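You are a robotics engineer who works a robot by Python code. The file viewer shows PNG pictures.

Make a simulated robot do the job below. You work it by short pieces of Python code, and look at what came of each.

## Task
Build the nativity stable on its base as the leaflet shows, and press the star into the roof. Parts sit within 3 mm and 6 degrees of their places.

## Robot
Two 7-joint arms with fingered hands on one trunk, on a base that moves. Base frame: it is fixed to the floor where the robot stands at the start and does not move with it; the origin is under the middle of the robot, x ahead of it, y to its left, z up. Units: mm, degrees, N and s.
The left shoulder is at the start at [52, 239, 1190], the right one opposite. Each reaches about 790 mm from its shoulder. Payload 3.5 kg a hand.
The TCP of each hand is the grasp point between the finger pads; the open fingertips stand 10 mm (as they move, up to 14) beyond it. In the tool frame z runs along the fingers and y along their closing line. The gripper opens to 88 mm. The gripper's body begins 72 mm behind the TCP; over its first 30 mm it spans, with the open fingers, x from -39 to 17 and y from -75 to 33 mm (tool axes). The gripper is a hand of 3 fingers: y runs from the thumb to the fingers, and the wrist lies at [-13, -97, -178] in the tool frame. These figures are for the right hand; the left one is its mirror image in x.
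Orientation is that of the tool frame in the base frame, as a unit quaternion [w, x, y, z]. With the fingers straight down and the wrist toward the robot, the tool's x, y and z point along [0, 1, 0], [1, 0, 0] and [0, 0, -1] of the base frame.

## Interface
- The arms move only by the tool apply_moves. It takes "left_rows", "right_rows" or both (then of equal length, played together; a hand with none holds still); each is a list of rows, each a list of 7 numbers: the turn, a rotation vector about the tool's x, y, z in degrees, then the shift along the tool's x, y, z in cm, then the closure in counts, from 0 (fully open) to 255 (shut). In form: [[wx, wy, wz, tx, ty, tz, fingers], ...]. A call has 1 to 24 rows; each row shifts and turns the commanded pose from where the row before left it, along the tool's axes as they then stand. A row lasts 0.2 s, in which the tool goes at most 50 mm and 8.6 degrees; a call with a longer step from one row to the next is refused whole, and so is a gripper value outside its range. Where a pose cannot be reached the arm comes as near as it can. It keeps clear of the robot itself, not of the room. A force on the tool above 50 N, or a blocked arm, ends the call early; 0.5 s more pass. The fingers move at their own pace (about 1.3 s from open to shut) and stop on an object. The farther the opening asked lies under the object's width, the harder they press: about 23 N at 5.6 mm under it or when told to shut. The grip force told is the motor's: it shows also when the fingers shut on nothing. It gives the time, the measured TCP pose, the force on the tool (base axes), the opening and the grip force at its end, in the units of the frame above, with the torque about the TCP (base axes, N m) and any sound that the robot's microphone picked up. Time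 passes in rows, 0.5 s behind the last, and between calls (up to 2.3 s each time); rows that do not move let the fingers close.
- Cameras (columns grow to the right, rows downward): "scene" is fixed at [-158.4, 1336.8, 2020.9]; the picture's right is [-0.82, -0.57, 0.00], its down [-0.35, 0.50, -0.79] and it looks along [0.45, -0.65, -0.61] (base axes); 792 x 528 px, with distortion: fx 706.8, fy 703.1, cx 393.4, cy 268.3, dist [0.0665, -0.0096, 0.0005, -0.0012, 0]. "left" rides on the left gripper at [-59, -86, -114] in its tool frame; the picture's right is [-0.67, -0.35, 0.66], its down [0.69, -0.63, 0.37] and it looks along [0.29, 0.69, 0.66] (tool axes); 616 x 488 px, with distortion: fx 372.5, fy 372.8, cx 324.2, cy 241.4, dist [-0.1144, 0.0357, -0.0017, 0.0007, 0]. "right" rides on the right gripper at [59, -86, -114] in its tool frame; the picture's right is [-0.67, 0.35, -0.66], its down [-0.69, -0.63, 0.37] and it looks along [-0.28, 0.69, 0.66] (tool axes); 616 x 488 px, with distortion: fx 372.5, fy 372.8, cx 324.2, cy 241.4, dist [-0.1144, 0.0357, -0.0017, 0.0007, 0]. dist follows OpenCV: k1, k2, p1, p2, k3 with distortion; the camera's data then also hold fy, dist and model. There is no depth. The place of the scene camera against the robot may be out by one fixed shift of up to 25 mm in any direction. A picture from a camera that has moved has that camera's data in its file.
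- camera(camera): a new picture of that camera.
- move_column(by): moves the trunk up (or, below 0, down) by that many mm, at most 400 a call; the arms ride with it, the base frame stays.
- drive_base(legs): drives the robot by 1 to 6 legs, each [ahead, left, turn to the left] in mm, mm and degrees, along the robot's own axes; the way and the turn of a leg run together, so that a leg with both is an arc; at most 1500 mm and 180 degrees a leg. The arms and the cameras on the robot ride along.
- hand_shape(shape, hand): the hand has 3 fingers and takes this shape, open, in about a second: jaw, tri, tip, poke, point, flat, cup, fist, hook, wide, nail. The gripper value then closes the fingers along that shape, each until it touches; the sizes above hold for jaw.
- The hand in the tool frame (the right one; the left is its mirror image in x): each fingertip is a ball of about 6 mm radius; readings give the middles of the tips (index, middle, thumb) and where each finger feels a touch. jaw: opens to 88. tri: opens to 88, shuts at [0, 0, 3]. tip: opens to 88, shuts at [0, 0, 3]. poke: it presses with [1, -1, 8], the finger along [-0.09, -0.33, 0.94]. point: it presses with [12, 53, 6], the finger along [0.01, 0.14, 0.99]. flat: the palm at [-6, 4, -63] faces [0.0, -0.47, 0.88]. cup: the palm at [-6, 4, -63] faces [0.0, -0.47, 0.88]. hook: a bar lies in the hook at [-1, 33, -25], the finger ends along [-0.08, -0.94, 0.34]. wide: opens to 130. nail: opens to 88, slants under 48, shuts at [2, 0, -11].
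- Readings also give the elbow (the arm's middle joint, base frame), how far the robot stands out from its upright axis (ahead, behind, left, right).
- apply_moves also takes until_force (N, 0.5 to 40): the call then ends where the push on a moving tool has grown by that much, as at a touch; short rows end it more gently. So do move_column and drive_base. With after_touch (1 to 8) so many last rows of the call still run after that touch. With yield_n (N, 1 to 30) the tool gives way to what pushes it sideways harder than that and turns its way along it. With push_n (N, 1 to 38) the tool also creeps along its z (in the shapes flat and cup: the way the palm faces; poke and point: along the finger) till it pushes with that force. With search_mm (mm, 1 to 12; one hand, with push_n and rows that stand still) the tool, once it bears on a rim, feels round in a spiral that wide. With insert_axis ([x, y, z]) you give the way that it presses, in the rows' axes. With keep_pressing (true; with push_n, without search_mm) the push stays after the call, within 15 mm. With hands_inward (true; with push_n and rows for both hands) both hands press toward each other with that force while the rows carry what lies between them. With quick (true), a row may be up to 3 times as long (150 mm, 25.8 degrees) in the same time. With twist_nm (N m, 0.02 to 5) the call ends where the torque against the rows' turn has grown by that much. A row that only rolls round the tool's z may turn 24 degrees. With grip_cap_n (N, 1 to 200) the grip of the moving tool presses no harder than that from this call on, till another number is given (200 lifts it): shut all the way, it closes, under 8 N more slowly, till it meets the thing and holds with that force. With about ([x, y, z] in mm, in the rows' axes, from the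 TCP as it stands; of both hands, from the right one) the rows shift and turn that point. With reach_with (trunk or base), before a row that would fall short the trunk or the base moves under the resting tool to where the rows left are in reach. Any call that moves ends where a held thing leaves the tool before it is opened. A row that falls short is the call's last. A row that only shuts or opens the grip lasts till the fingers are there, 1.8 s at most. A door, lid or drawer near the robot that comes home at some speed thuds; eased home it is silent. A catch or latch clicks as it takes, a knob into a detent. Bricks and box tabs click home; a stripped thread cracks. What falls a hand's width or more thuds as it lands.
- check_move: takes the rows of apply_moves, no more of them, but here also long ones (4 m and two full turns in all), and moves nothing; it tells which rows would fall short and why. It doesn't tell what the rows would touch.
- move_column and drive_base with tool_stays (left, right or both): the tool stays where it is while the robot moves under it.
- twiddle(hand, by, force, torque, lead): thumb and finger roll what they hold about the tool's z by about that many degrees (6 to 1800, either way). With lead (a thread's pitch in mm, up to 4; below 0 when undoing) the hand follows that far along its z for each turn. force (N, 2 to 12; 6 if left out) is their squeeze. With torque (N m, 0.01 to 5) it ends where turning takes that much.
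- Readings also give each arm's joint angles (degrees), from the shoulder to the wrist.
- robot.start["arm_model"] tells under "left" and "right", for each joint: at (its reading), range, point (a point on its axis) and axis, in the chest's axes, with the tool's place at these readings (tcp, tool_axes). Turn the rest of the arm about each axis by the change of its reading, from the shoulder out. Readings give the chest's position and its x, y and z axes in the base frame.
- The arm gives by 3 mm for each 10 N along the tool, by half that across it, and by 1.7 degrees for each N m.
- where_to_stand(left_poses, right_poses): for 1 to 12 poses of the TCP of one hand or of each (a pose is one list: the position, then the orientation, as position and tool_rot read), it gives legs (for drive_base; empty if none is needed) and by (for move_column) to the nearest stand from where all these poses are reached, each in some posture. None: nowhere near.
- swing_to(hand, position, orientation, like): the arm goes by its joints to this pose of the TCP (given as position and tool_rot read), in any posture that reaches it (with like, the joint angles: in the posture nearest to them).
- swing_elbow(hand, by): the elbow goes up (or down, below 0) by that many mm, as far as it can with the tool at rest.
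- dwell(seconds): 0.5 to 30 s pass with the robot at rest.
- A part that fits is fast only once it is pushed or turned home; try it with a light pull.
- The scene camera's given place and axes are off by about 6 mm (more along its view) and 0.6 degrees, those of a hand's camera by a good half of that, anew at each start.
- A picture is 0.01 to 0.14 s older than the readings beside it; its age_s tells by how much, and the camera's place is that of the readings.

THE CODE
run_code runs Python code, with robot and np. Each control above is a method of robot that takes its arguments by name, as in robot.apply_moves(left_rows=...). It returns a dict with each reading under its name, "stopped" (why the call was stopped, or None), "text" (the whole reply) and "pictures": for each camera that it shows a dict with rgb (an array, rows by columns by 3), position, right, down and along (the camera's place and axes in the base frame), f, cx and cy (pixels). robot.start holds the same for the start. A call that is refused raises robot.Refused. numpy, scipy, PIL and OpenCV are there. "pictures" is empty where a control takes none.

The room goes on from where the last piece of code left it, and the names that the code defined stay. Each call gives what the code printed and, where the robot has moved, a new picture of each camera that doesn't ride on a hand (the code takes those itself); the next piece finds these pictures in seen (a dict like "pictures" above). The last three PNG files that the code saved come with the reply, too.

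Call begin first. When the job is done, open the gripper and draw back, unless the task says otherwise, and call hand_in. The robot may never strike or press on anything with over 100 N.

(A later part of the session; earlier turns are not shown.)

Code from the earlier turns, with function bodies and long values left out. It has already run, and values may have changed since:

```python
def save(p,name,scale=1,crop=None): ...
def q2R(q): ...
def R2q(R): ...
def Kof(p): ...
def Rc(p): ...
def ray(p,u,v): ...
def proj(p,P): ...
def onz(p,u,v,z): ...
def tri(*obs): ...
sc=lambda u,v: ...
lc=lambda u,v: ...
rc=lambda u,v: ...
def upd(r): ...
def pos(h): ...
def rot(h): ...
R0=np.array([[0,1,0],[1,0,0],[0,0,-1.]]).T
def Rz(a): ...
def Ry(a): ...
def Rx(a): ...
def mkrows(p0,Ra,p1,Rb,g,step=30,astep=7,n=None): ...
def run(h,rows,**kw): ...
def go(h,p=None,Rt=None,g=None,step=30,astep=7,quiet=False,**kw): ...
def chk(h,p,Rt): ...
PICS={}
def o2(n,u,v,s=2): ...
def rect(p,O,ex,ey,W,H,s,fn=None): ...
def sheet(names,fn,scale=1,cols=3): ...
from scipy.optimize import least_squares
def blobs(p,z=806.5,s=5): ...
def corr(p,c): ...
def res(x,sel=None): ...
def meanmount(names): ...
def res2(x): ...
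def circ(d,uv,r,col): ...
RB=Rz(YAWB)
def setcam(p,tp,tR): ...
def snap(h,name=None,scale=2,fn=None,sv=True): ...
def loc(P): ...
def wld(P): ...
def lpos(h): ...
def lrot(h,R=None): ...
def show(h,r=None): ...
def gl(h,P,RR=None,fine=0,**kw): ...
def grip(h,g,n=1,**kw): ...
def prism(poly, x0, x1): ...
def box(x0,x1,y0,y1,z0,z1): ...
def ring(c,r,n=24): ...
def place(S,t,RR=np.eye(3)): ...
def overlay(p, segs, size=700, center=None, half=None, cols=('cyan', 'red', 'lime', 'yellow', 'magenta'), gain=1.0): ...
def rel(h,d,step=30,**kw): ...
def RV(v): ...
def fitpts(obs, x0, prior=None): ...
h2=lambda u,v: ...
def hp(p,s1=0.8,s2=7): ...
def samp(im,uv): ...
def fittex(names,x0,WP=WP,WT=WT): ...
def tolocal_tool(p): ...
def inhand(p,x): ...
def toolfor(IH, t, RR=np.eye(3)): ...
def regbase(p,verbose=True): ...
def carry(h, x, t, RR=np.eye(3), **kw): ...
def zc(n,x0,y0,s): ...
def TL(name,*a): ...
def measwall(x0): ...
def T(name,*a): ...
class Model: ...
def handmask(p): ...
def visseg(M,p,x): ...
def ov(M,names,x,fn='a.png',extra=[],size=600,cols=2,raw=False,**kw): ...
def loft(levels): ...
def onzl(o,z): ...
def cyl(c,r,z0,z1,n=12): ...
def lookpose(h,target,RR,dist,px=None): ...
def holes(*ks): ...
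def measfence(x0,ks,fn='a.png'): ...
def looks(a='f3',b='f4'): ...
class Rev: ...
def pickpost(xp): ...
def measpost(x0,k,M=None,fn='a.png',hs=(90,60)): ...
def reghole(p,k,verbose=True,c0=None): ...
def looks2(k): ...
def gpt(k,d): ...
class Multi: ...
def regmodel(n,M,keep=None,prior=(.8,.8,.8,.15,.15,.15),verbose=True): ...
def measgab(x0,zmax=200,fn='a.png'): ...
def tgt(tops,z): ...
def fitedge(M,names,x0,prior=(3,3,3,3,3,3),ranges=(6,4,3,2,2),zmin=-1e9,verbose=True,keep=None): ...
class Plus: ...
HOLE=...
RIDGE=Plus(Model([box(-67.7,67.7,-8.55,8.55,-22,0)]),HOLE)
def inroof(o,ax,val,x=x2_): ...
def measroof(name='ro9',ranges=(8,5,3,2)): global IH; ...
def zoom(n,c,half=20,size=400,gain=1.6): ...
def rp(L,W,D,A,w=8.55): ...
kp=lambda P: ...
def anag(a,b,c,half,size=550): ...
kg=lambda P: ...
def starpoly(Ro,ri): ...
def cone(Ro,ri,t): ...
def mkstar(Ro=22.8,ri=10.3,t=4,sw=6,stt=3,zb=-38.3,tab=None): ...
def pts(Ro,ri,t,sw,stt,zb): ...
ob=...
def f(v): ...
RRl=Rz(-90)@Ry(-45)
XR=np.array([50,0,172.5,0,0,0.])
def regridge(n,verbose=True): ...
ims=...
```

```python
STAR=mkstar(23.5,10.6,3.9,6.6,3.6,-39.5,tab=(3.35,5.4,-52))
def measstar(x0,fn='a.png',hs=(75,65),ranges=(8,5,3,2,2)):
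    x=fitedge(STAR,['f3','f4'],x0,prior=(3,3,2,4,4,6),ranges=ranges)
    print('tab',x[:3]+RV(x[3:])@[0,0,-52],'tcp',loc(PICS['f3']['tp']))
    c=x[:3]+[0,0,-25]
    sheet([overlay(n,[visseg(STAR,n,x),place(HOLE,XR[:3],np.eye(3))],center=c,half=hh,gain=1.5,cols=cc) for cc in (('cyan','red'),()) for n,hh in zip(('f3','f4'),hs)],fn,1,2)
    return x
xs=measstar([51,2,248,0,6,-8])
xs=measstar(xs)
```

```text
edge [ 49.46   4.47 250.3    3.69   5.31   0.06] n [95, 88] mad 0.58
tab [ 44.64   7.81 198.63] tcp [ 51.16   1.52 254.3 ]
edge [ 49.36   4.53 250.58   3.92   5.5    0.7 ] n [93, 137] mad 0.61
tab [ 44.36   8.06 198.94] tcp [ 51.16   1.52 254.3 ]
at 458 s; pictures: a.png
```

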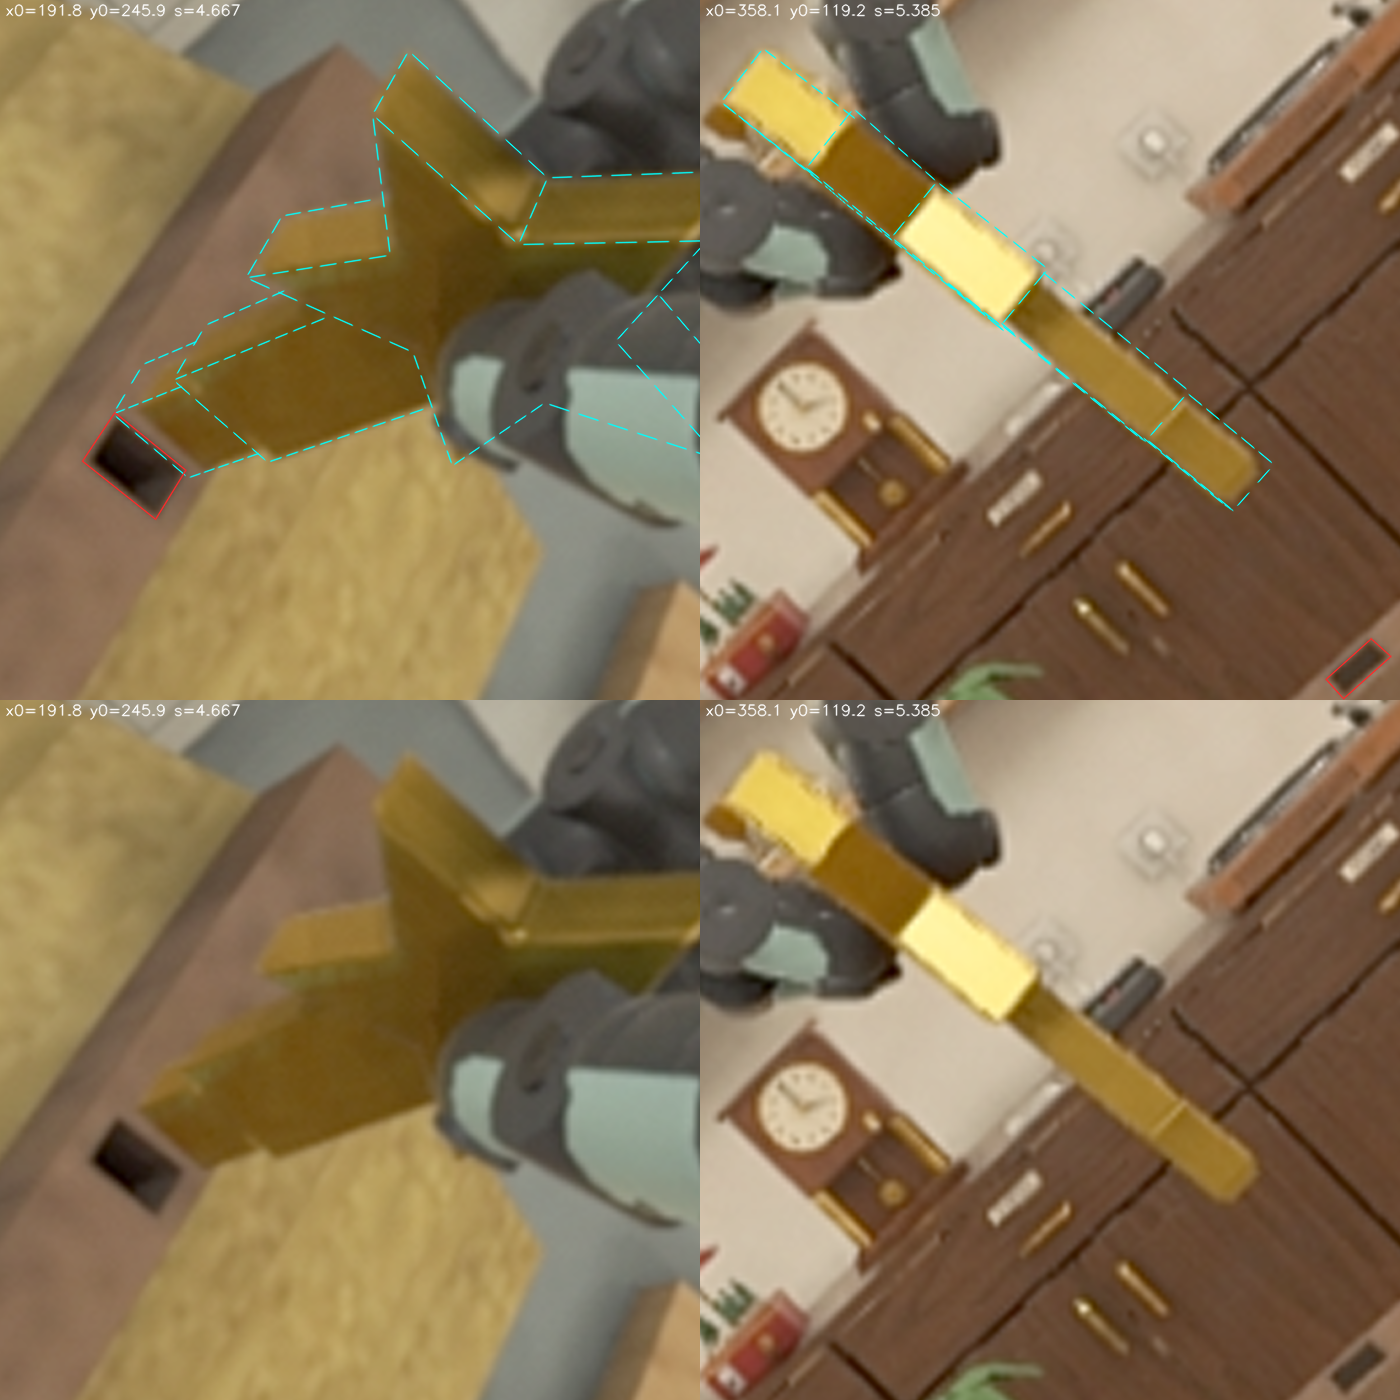

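```python
a3=zc('f3',191.8,245.9,4.667);a4=zc('f4',358.1,119.2,5.385)
def pts2(Ro,ri,t,sw,stt,zb,tw,zt):
    d=pts(Ro,ri,t,sw,stt,zb);d.update(tFL=(-stt+.6,tw,zt),tFR=(-stt+.6,-tw,zt),tBL=(stt-.6,tw,zt));return d
ob2=[('f2',a3(374,104)),('b2',a3(408,53)),('f1',a3(510,240)),('b1',a3(540,180)),('f4',a3(254,271)),('b4',a3(288,217)),('sFR',a3(275,459)),('tFR',a3(205,471)),('tFL',a3(136,408)),
     ('f0',a4(68,50)),('b0',a4(21,102)),('f2',a4(150,114)),('b2',a4(112,166)),('f3',a4(234,188)),('b3',a4(198,237)),('f4',a4(341,272)),('b4',a4(301,323)),('sFL',a4(485,399)),('sBL',a4(452,440)),('tFL',a4(558,468)),('tBL',a4(528,502))]
def f(v):
    d=pts2(*v[12:]);o=[]
    for k,(p,u,w) in ob2: o+=list(proj(p,wld(v[:3]+RV(v[3:6])@np.array(d[k])))[0]-[u,w])
    for k,(p,u,w) in ob: o+=list(.7*(proj(p,wld(v[6:9]+RV(v[9:12])@np.array(d[k])))[0]-[u,w]))
    return np.array(o)
s=least_squares(f,[*xs,66,-399.8,32.7,0,0,0,23,10.3,3.6,6.3,3,-39.5,5,-52],loss='soft_l1',f_scale=.5);print(s.x[:6],s.x[6:12],s.x[12:],np.sqrt(np.mean(s.fun**2)));print(s.fun[:42].round(1))
Ro,ri,t_,sw,stt,zb,tw,zt=s.x[12:]
STAR=mkstar(Ro,ri,t_,sw,stt,zb,tab=(stt,tw+.2,zt))
xs=s.x[:6];ZT=zt
print('tab',xs[:3]+RV(xs[3:])@[0,0,ZT])
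def showstar(x,fn='a.png',hs=(75,65)):
    c=x[:3]+[0,0,-28]
    sheet([overlay(n,[visseg(STAR,n,x),place(HOLE,XR[:3],np.eye(3))],center=c,half=hh,gain=1.5,cols=cc) for cc in (('cyan','red'),()) for n,hh in zip(('f3','f4'),hs)],fn,1,2)
def measstar(x0,ranges=(4,3,2,1.5),**kw):
    x=fitedge(STAR,['f3','f4'],x0,prior=(3,3,2,4,4,6),ranges=ranges)
    print('tab',x[:3]+RV(x[3:])@[0,0,ZT],'tcp',loc(PICS['f3']['tp']));showstar(x,**kw);return x
xs_=measstar(xs)
```

```text
[ 49.39   4.66 250.8    2.32   5.19  -0.54] [  65.72 -399.88   32.77    0.16    0.46    0.41] [ 23.18  10.12   3.53   5.75   2.97 -40.13   5.1  -51.19] 0.46926310569145446
[-0.6  0.9 -0.6 -0.2  1.2 -0.1  0.7  0.1 -0.   0.6 -0.1  0.4 -1.3 -0.6 -0.  -0.  -0.4  0.4 -1.3 -0.2  0.4 -0.8  0.2  0.6 -0.6  0.9 -0.3 -0.5 -1.3 -0.2  0.1
  0.4 -0.4  0.3  0.   0.3 -0.5  0.3 -0.2 -0.   0.  -0.4]
tab [ 44.78   6.75 199.86]
edge [ 49.13   4.34 250.63   2.35   5.08  -2.12] n [94, 138] mad 0.31
tab [ 44.64   6.52 199.69] tcp [ 51.16   1.52 254.3 ]
at 458 s; pictures: a.png
```

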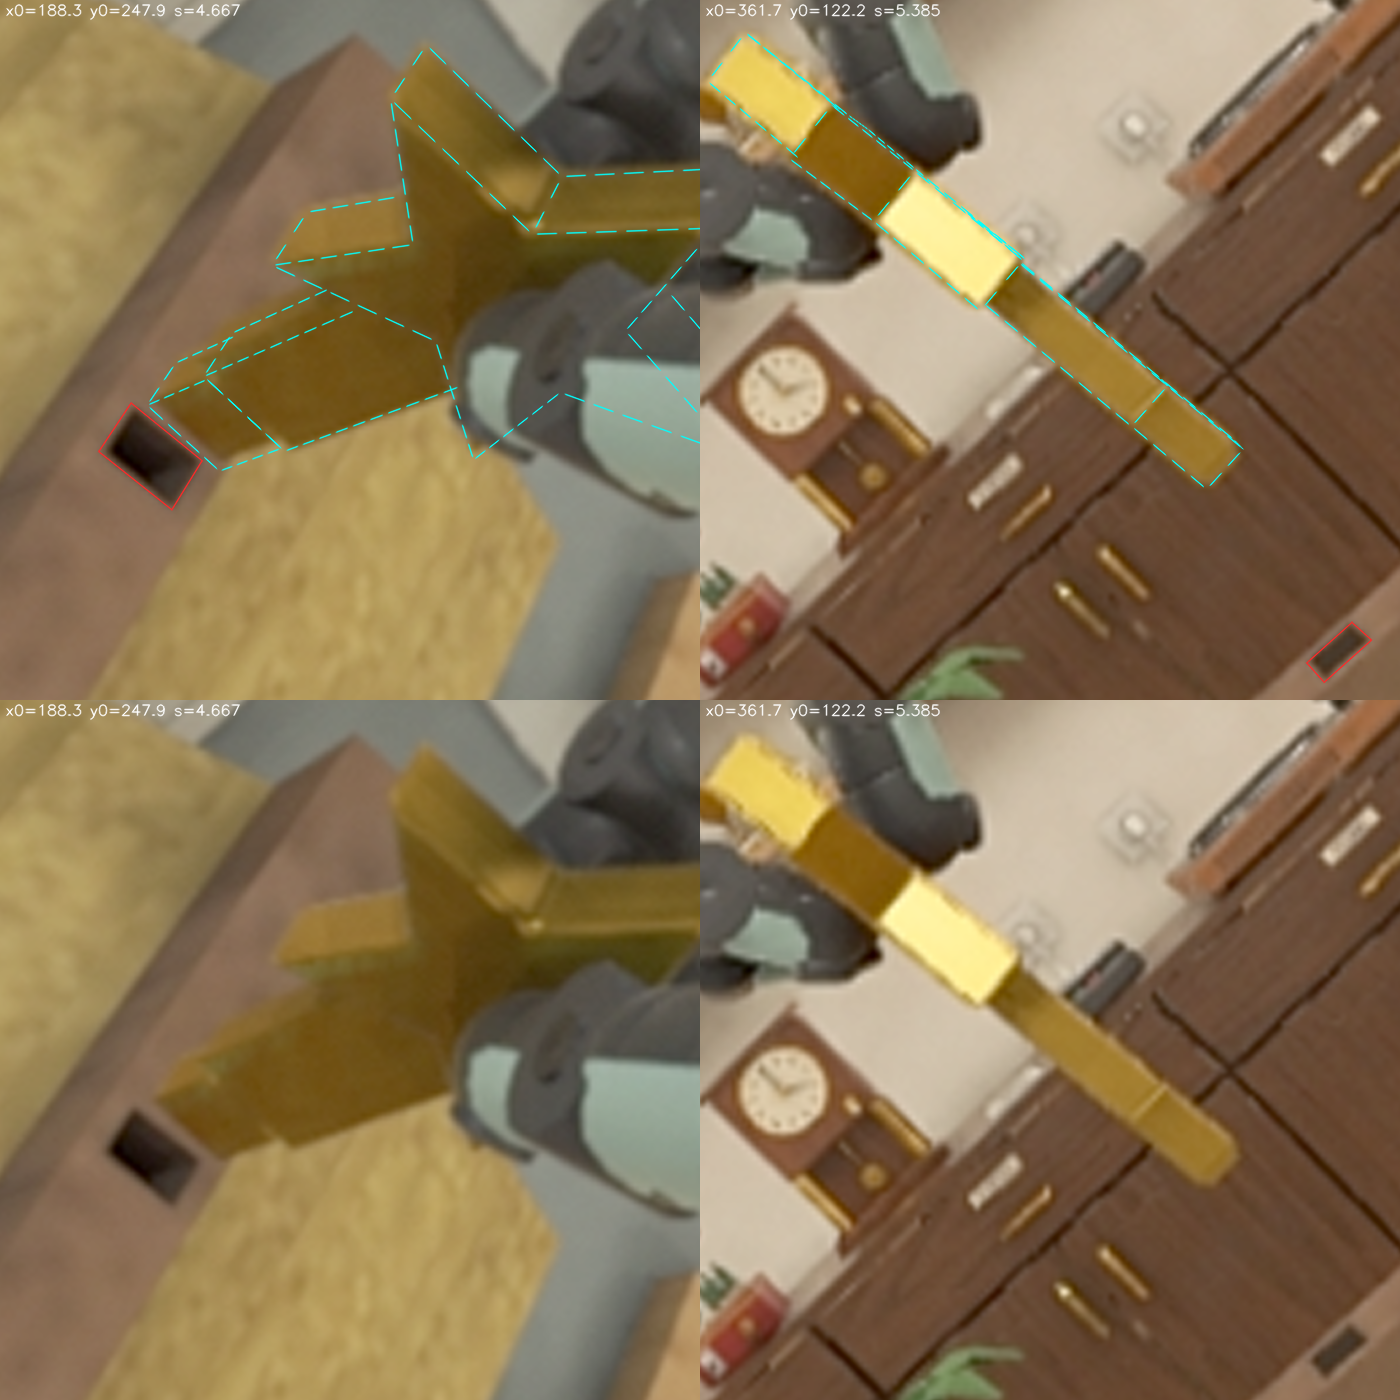

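```python
xs=(xs+xs_)/2
carry('right',xs,[50,0,229],step=4,astep=2,until_force=2.5)
def lookstar(x0,**kw):
    snap('right','f3',sv=False);snap('left','f4',sv=False);regridge('f3');regridge('f4')
    return measstar(x0,**kw)
xs=lookstar(np.array([50,0,229,0,0,0.]),ranges=(7,5,3,2,1.5))
```

```text
t459.1 right L [ 51.55  -2.05 234.55] rot [-2.16 -4.93  1.38] F [-0.8 -0.8  0.7] T [ 0.01 -0.04  0.  ] open 1.0 grip 12.2 stop None
    {'right_touch': [[6.9, 3.9, 3.9], [-7.0, 2.1, 4.3], [0.5, -5.4, 3.1]]}
edge [ 48.05   0.45 174.85   0.36   0.07   0.06] n [189] mad 0.29
edge [ 48.69   2.56 174.44  -0.11  -0.12  -0.06] n [216] mad 0.29
edge [ 51.79   0.16 229.57  -0.46  -0.24  -2.65] n [97, 134] mad 0.33
tab [ 51.99  -0.25 178.38] tcp [ 53.06  -2.31 232.71]
at 459 s; pictures: scene, a.png
```

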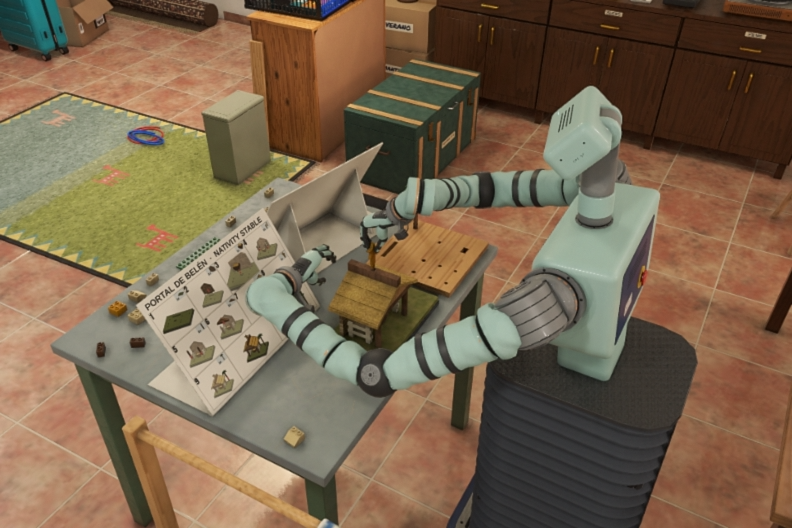

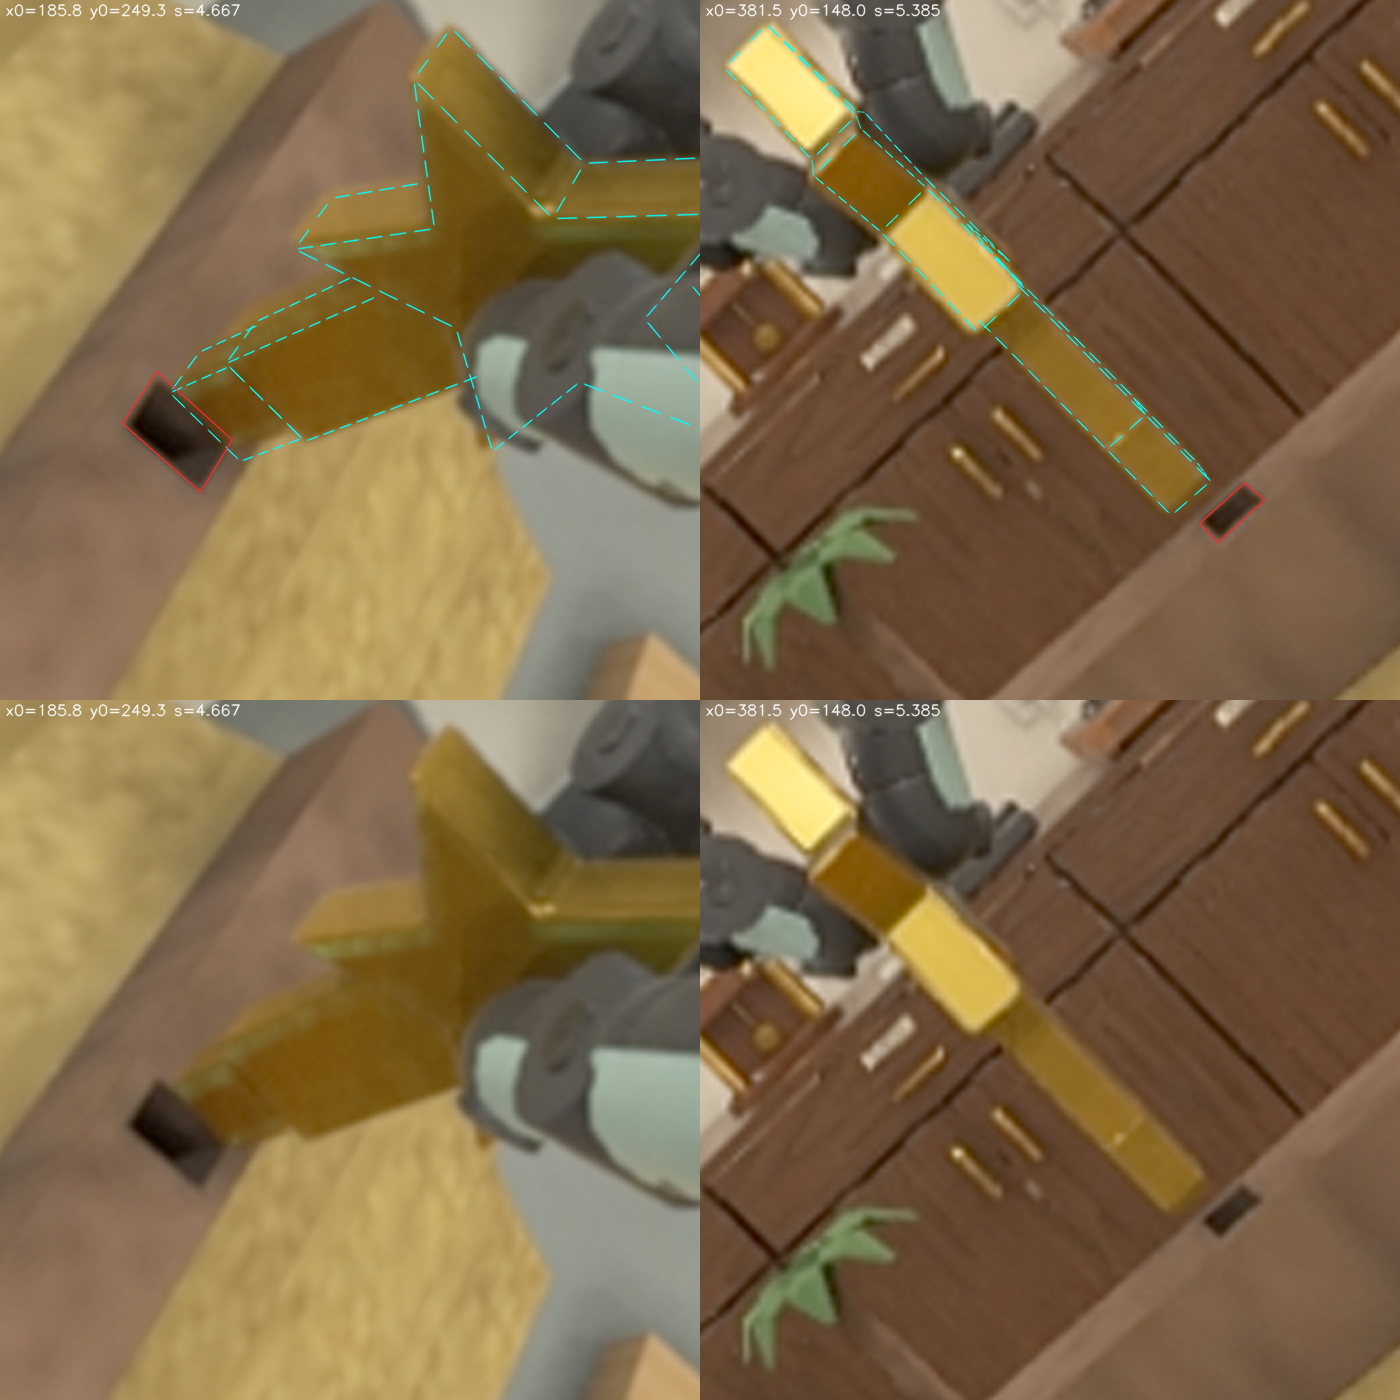

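```python
xs[5]=-3.5;xs[1]+=0.3
carry('right',xs,[50,0,226],step=1.5,astep=1.5,until_force=2.5)
xs=lookstar(np.array([50,0,226,0,0,0.]),ranges=(5,3,2,1.5),hs=(50,45))
```

```text
t460.1 right L [ 47.46  -2.8  231.35] rot [-1.26 -4.73  4.88] F [ 0.5 -0.3 -1. ] T [-0.02  0.01 -0.01] open 1.0 grip 11.9 stop None
    {'right_touch': [[6.5, 4.0, 2.5], [-7.0, 2.3, 3.9], [0.3, -5.5, 2.6]]}
edge [ 48.07   0.8  174.49   0.41   0.15   0.11] n [200] mad 0.27
edge [ 48.61   2.54 174.39  -0.11  -0.11  -0.02] n [213] mad 0.48
edge [ 48.56  -0.67 225.15   0.15  -0.19  -2.43] n [103, 132] mad 0.33
tab [ 48.74  -0.54 173.97] tcp [ 49.91  -3.06 228.59]
at 460 s; pictures: scene, a.png
```

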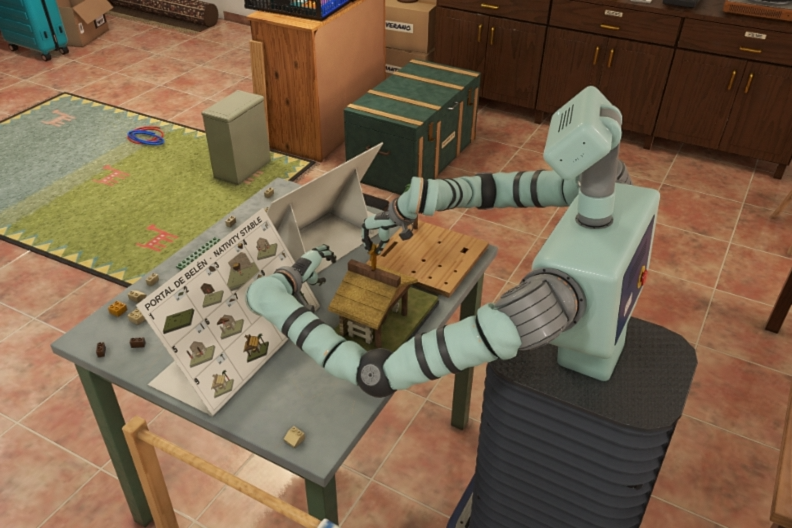

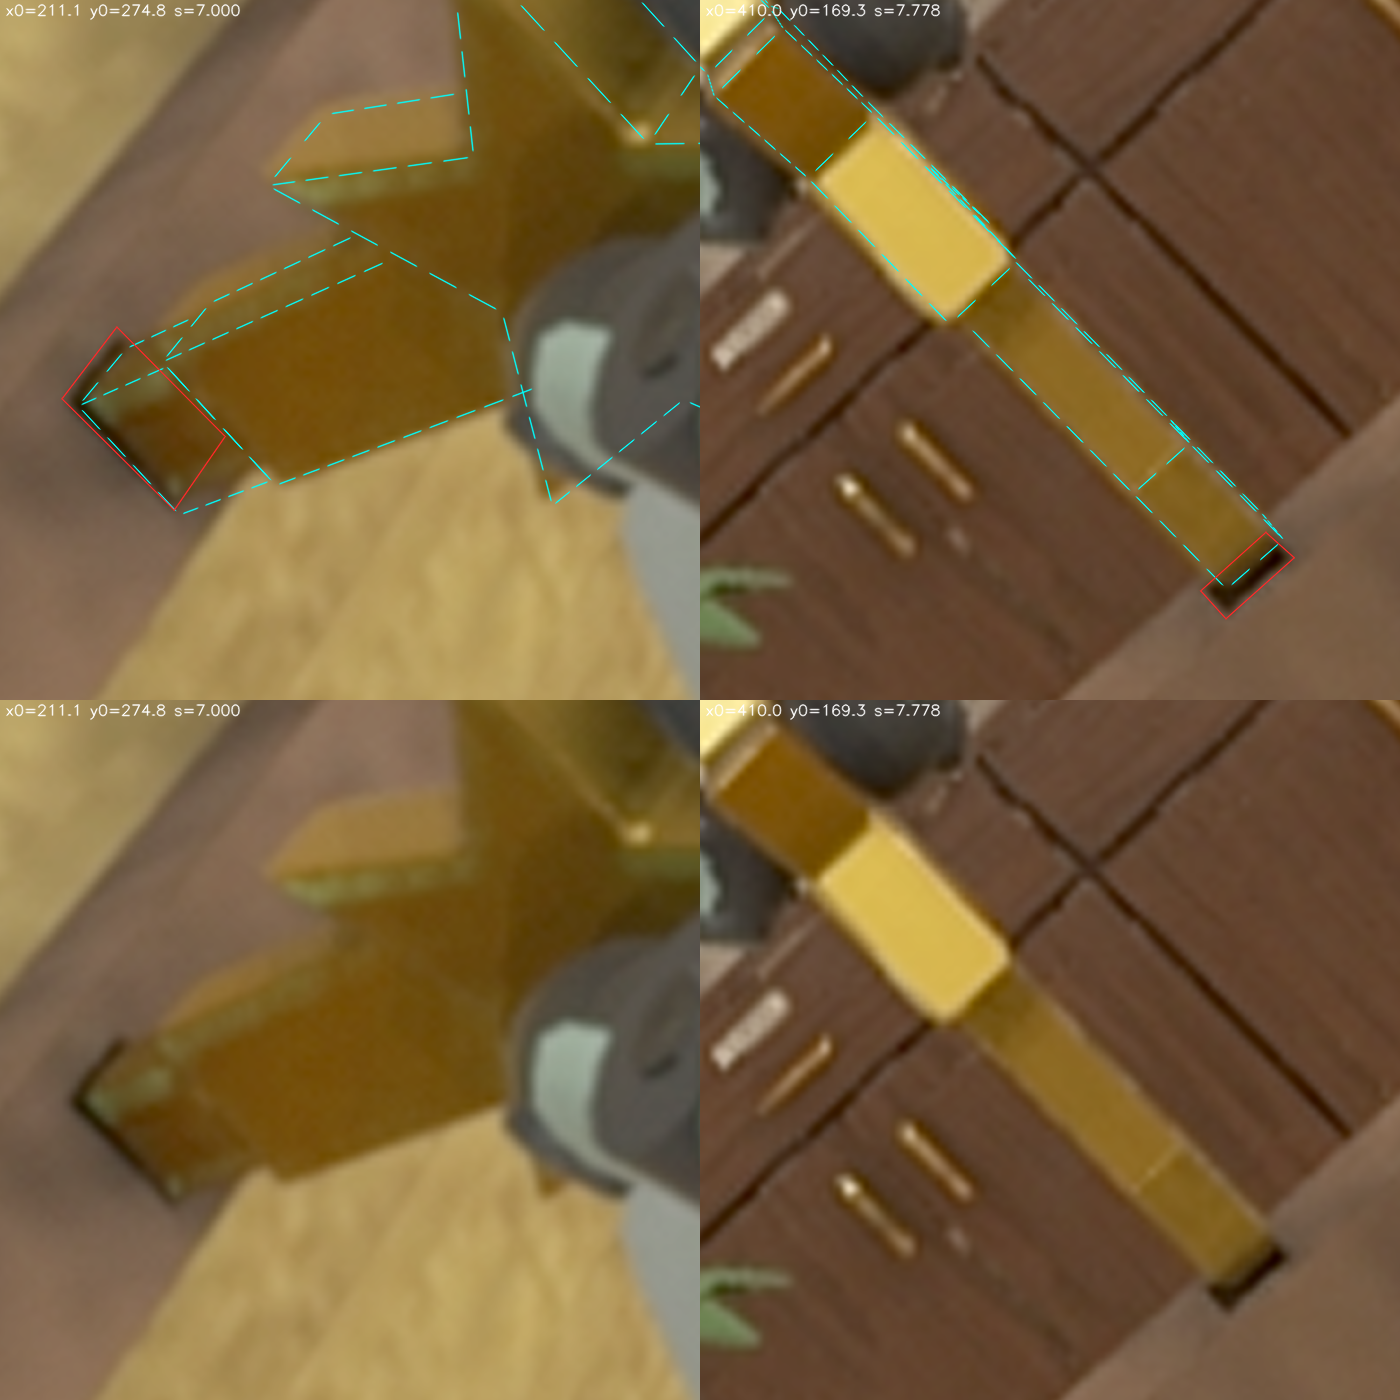

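```python
rel('right',[0.6,0.1,0],step=1)
z0=lpos('right')[2]
r=rel('right',[0,0,-15],step=1.0,until_force=3)
print('went',z0-lpos('right')[2]);print([l for l in r['text'].split('\n') if 'sound' in l or 'click' in l])
xs=lookstar(np.array([50,0,225.2-(z0-lpos('right')[2]),0,0,0.]),ranges=(5,3,2,1.5),hs=(55,50))
```

```text
t460.5 right L [ 48.16  -2.86 230.65] rot [-1.26 -4.73  4.88] F [ 0.4 -1.  -1.2] T [-0.02 -0.02  0.05] open 1.0 grip 11.8 stop None
    {'right_touch': [[6.7, 4.2, 1.9], [-6.4, 1.8, 3.3], [0.5, -5.4, 3.2]]}
t463.8 right L [ 49.33  -3.26 218.45] rot [-1.26 -4.74  4.8 ] F [-0.1  0.2  1.7] T [-0.02 -0.05  0.01] open 0.0 grip 11.9 stop None
    {'right_touch': [[7.5, 4.0, 3.2], [-6.0, 1.6, 4.1], [0.6, -6.0, 2.9]]}
went 12.200000000000045
[]
edge [ 47.95   1.24 174.33   0.32   0.21   0.03] n [200] mad 0.31
edge [ 48.32   2.96 174.52  -0.16  -0.18   0.07] n [206] mad 0.44
edge [ 49.51  -0.79 212.32  -1.04  -1.04  -1.97] n [88, 123] mad 0.36
tab [ 50.43  -1.73 161.15] tcp [ 51.19  -4.   215.53]
at 464 s; pictures: scene, a.png
```

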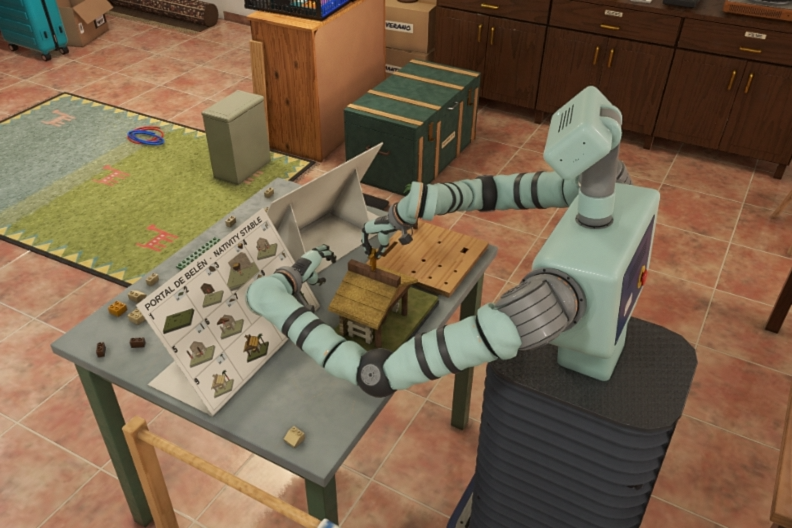

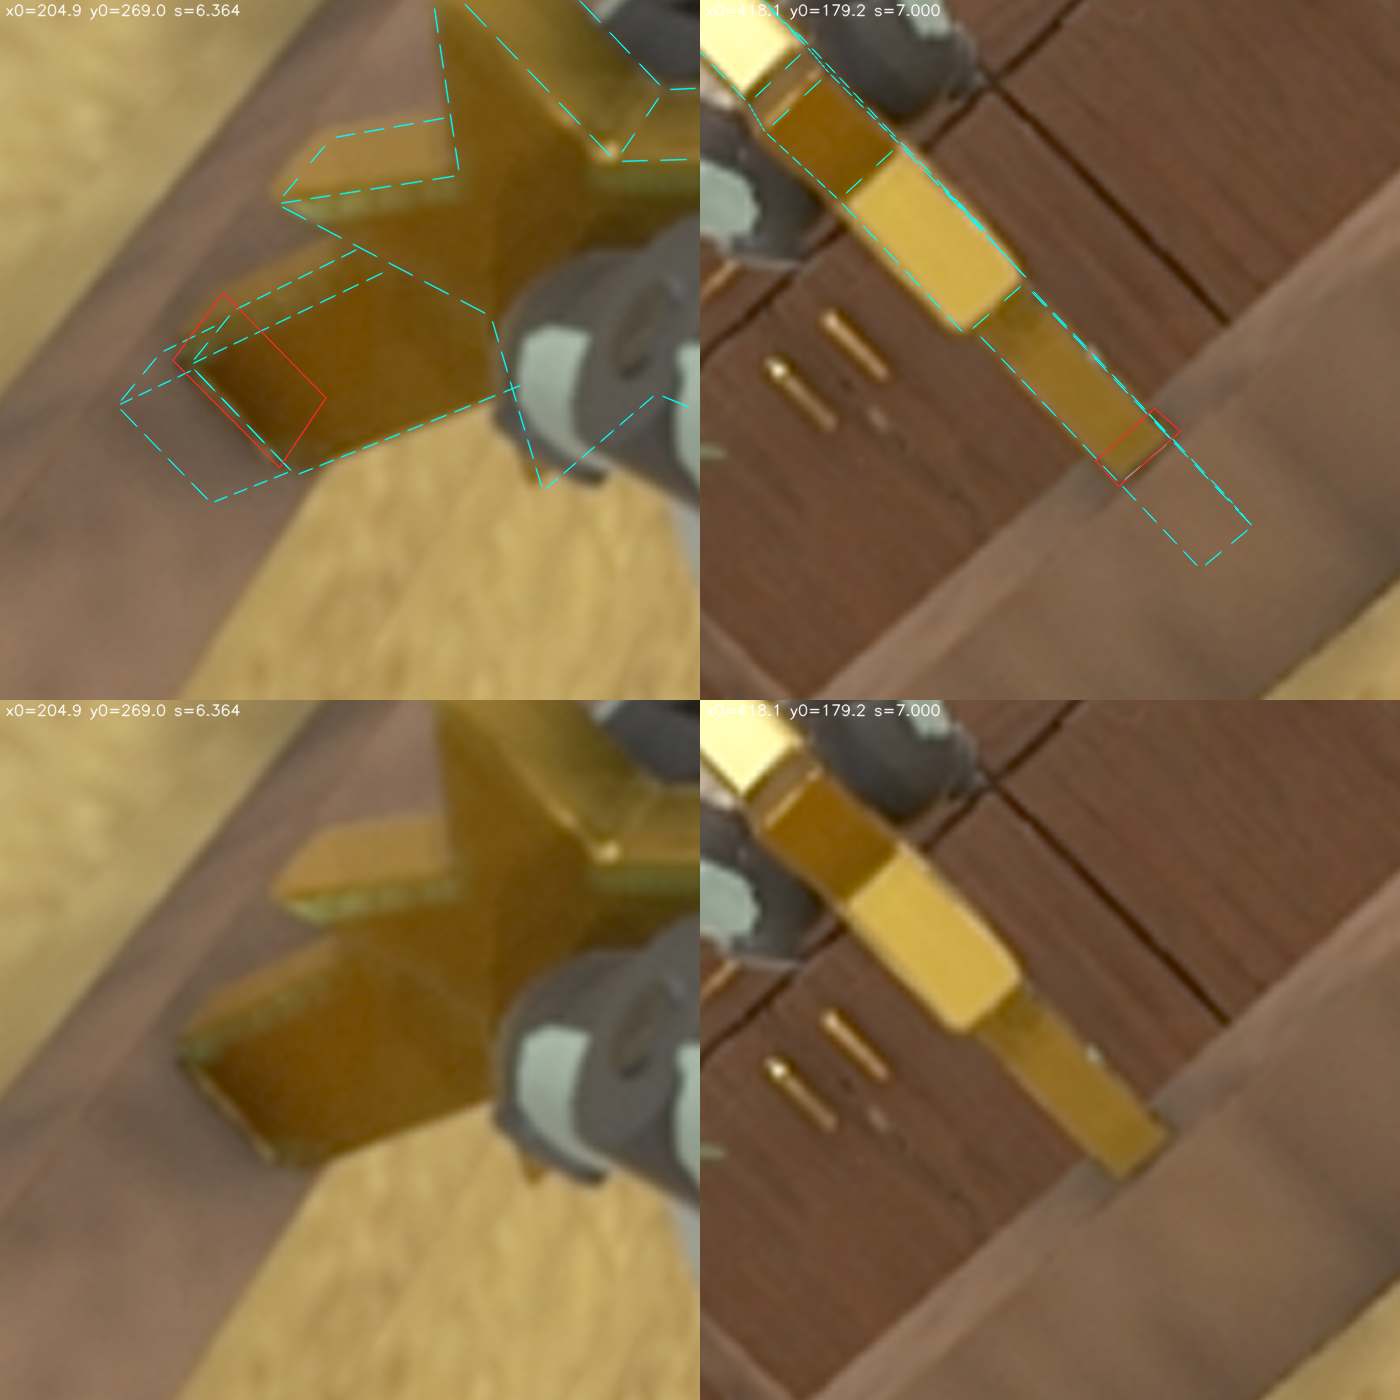

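```python
print(r['text'])
def snd(r): return {k:v for k,v in r.items() if any(w in k.lower() for w in('sound','hear','micro'))}
r=rel('right',[0,0.3,-6],step=0.6,until_force=8);print(snd(r));print(r['text'][:1500])
```

```text
clock: 463.8
left_position: [653.8, 386.2, 1027.1]
left_tool_rot: [0.38, 0.924, 0.04, 0.016]
left_ft_force: [1.3, 0.3, 0.6]
left_ft_torque: [-0.02, 0.03, -0.01]
left_opening: 37.1
left_grip_force: 0.0
left_shape: tri
left_fingertips: [[-6.5, 24.2, 2.9], [8.6, 25.1, 2.9], [-0.7, -24.8, 2.1]]
left_joint angles: [51.4, 33.9, -12.8, 62.8, 149.4, -99.8, -43.8]
left_elbow: [365.9, 582.8, 1040.3]
right_position: [604.2, 271.5, 1023.0]
right_tool_rot: [0.036, 0.643, 0.764, 0.023]
right_ft_force: [-0.1, 0.2, 1.7]
right_ft_torque: [-0.02, -0.05, 0.01]
right_opening: 0.0
right_grip_force: 11.9
right_shape: tri
right_fingertips: [[8.5, 8.3, 4.5], [-5.7, 6.0, 3.9], [0.6, -9.4, 3.0]]
right_touch: [[7.5, 4.0, 3.2], [-6.0, 1.6, 4.1], [0.6, -6.0, 2.9]]
right_joint angles: [70.2, 19.3, -49.1, 103.7, 74.3, -130.5, 113.6]
right_elbow: [468.3, -22.1, 1088.4]
right joints allow a turn about the tool's z of: [30.0, -160.0]
trunk travel left (down, up): [-264.0, 191.0]
robot x, y, heading: [107.9, 196.4, 5.1]
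stands out: [630.0, 241.0, 435.0, 317.0]
chest position: [113.7, 199.8, 1188.5]
chest axes: [[0.9911, 0.0879, -0.1004], [-0.0884, 0.9961, -0.0009], [0.0999, 0.0098, 0.9949]]
t466.0 right L [ 49.4   -2.46 218.75] rot [-1.26 -4.57  4.8 ] F [ 0.6 -0.6  1.3] T [ 0.02 -0.04 -0.01] open 0.0 grip 11.7 stop stopped in row 9 (right hand): the force on the tool changed by as much as was asked; the commanded pose now lies on the row's line, as far along as the tool got
    {'right_touch': [[7.7, 4.0, 4.8], [-6.2, 2.2, 2.4], [1.5, -5.3, 3.1]], 'heard': 'snap', 'stopped in row 9 (right hand)': "the force on the tool changed by as much as was asked; the commanded pose now lies on the row's line, as far along as the tool got"}
{'heard': 'snap'}
clock: 466.0
left_position: [653.8, 385.9, 1027.2]
left_tool_rot: [0.38, 0.924, 0.04, 0.016]
left_ft_force: [-0.4, 0.3, 0.0]
left_ft_torque: [0.0, -0.01, -0.04]
left_opening: 37.1
left_grip_force: 0.0
left_shape: tri
left_fingertips: [[-6.5, 24.2, 2.9], [8.6, 25.1, 2.9], [-0.7, -24.8, 2.1]]
left_joint angles: [51.5, 33.9, -12.8, 62.8, 149.4, -99.8, -43.8]
left_elbow: [365.9, 582.8, 1040.3]
right_position: [604.2, 272.3, 1023.3]
right_tool_rot: [0.035, 0.643, 0.764, 0.022]
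right_ft_force: [0.6, -0.5, 1.3]
right_ft_torque: [0.02, -0.04, -0.01]
right_opening: 0.0
right_grip_force: 11.7
right_shape: tri
right_fingertips: [[8.5, 8.3, 4.5], [-5.7, 6.0, 3.9], [0.6, -9.4, 3.0]]
right_touch: [[7.7, 4.0, 4.8], [-6.2, 2.2, 2.4], [1.5, -5.3, 3.1]]
right_joint angles: [70.3, 19.2, -49.1, 103.3, 74.1, -130.3, 113.3]
right_elbow: [471.7, -21.8, 1083.0]
right joints allow a turn about the tool's z of: [30.0, -170.0]
trunk travel left (down, up): [-264.0, 190.0]
robot x, y, heading: [107.9, 196.4, 5.1]
stands out: [630.0, 241.0, 434.0, 317.0]
chest position: [113.6, 199.6, 1188.4]
chest axes: [[0.9911, 0.0879, -0.1003], [-0.0884, 0.9961, -0.0008], [0.0999, 0.0096, 0.995]]
heard: snap
stopped in row 9 (right hand): the force on the tool changed by as much as was asked; the commanded pose now lies on the row's line, as far along as the tool got
at 466 s; pictures: scene
```

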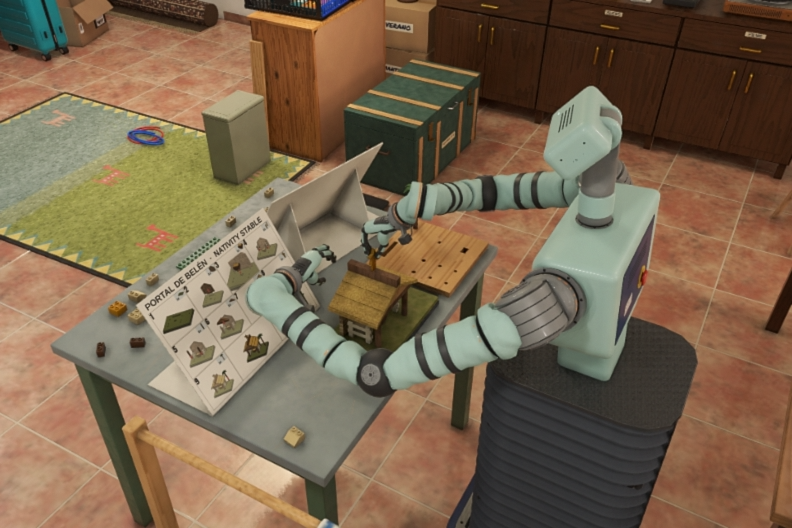

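```python
rel('right',[0,0,0.5],step=1)
r=grip('right',160,n=4);print(snd(r))
r=rel('right',[0,0,45],step=8);print(snd(r))
xs=lookstar(np.array([50,0,212.5,0,0,0.]),ranges=(4,3,2,1.5),hs=(55,60))
save(PICS['f4'],'f4.png',2)
```

```text
t466.4 right L [ 49.59  -3.78 218.25] rot [-1.18 -4.66  4.8 ] F [-0.2 -0.1  3.3] T [-0.03  0.02  0.  ] open 0.0 grip 12.3 stop None
    {'right_touch': [[8.3, 4.2, 4.5], [-5.9, 1.3, 3.4], [1.8, -5.2, 3.3]]}
t468.3 right L [ 49.62  -3.39 217.65] rot [-1.43 -4.73  4.8 ] F [-0.1 -0.3 -0.3] T [-0.01 -0.01  0.01] open 32.6 grip 0.1 stop None
    {'left_mean force': [0.08, 0.1, -0.03], 'right_mean force': [0.14, -0.07, 0.57]}
    tips [[6.9, 22.9, 2.8], [-6.9, 22.1, 2.9], [-0.1, -23.4, 1.9]]
{}
t470.0 right L [ 49.06  -4.04 261.65] rot [-1.43 -4.73  4.8 ] F [ 0.1  0.1 -0.1] T [-0.01  0.02  0.04] open 32.6 grip 0.1 stop None
{}
edge [ 47.81  -0.29 174.66   0.3    0.06  -0.05] n [202] mad 0.28
edge [ 48.45   2.9  174.43  -0.16  -0.19   0.03] n [206] mad 0.31
edge [ 49.73  -0.29 212.15  -1.39  -0.64  -2.68] n [126, 114] mad 0.32
tab [ 50.27  -1.54 160.98] tcp [ 50.97  -3.26 259.12]
at 470 s; pictures: scene, a.png, f4.png
```

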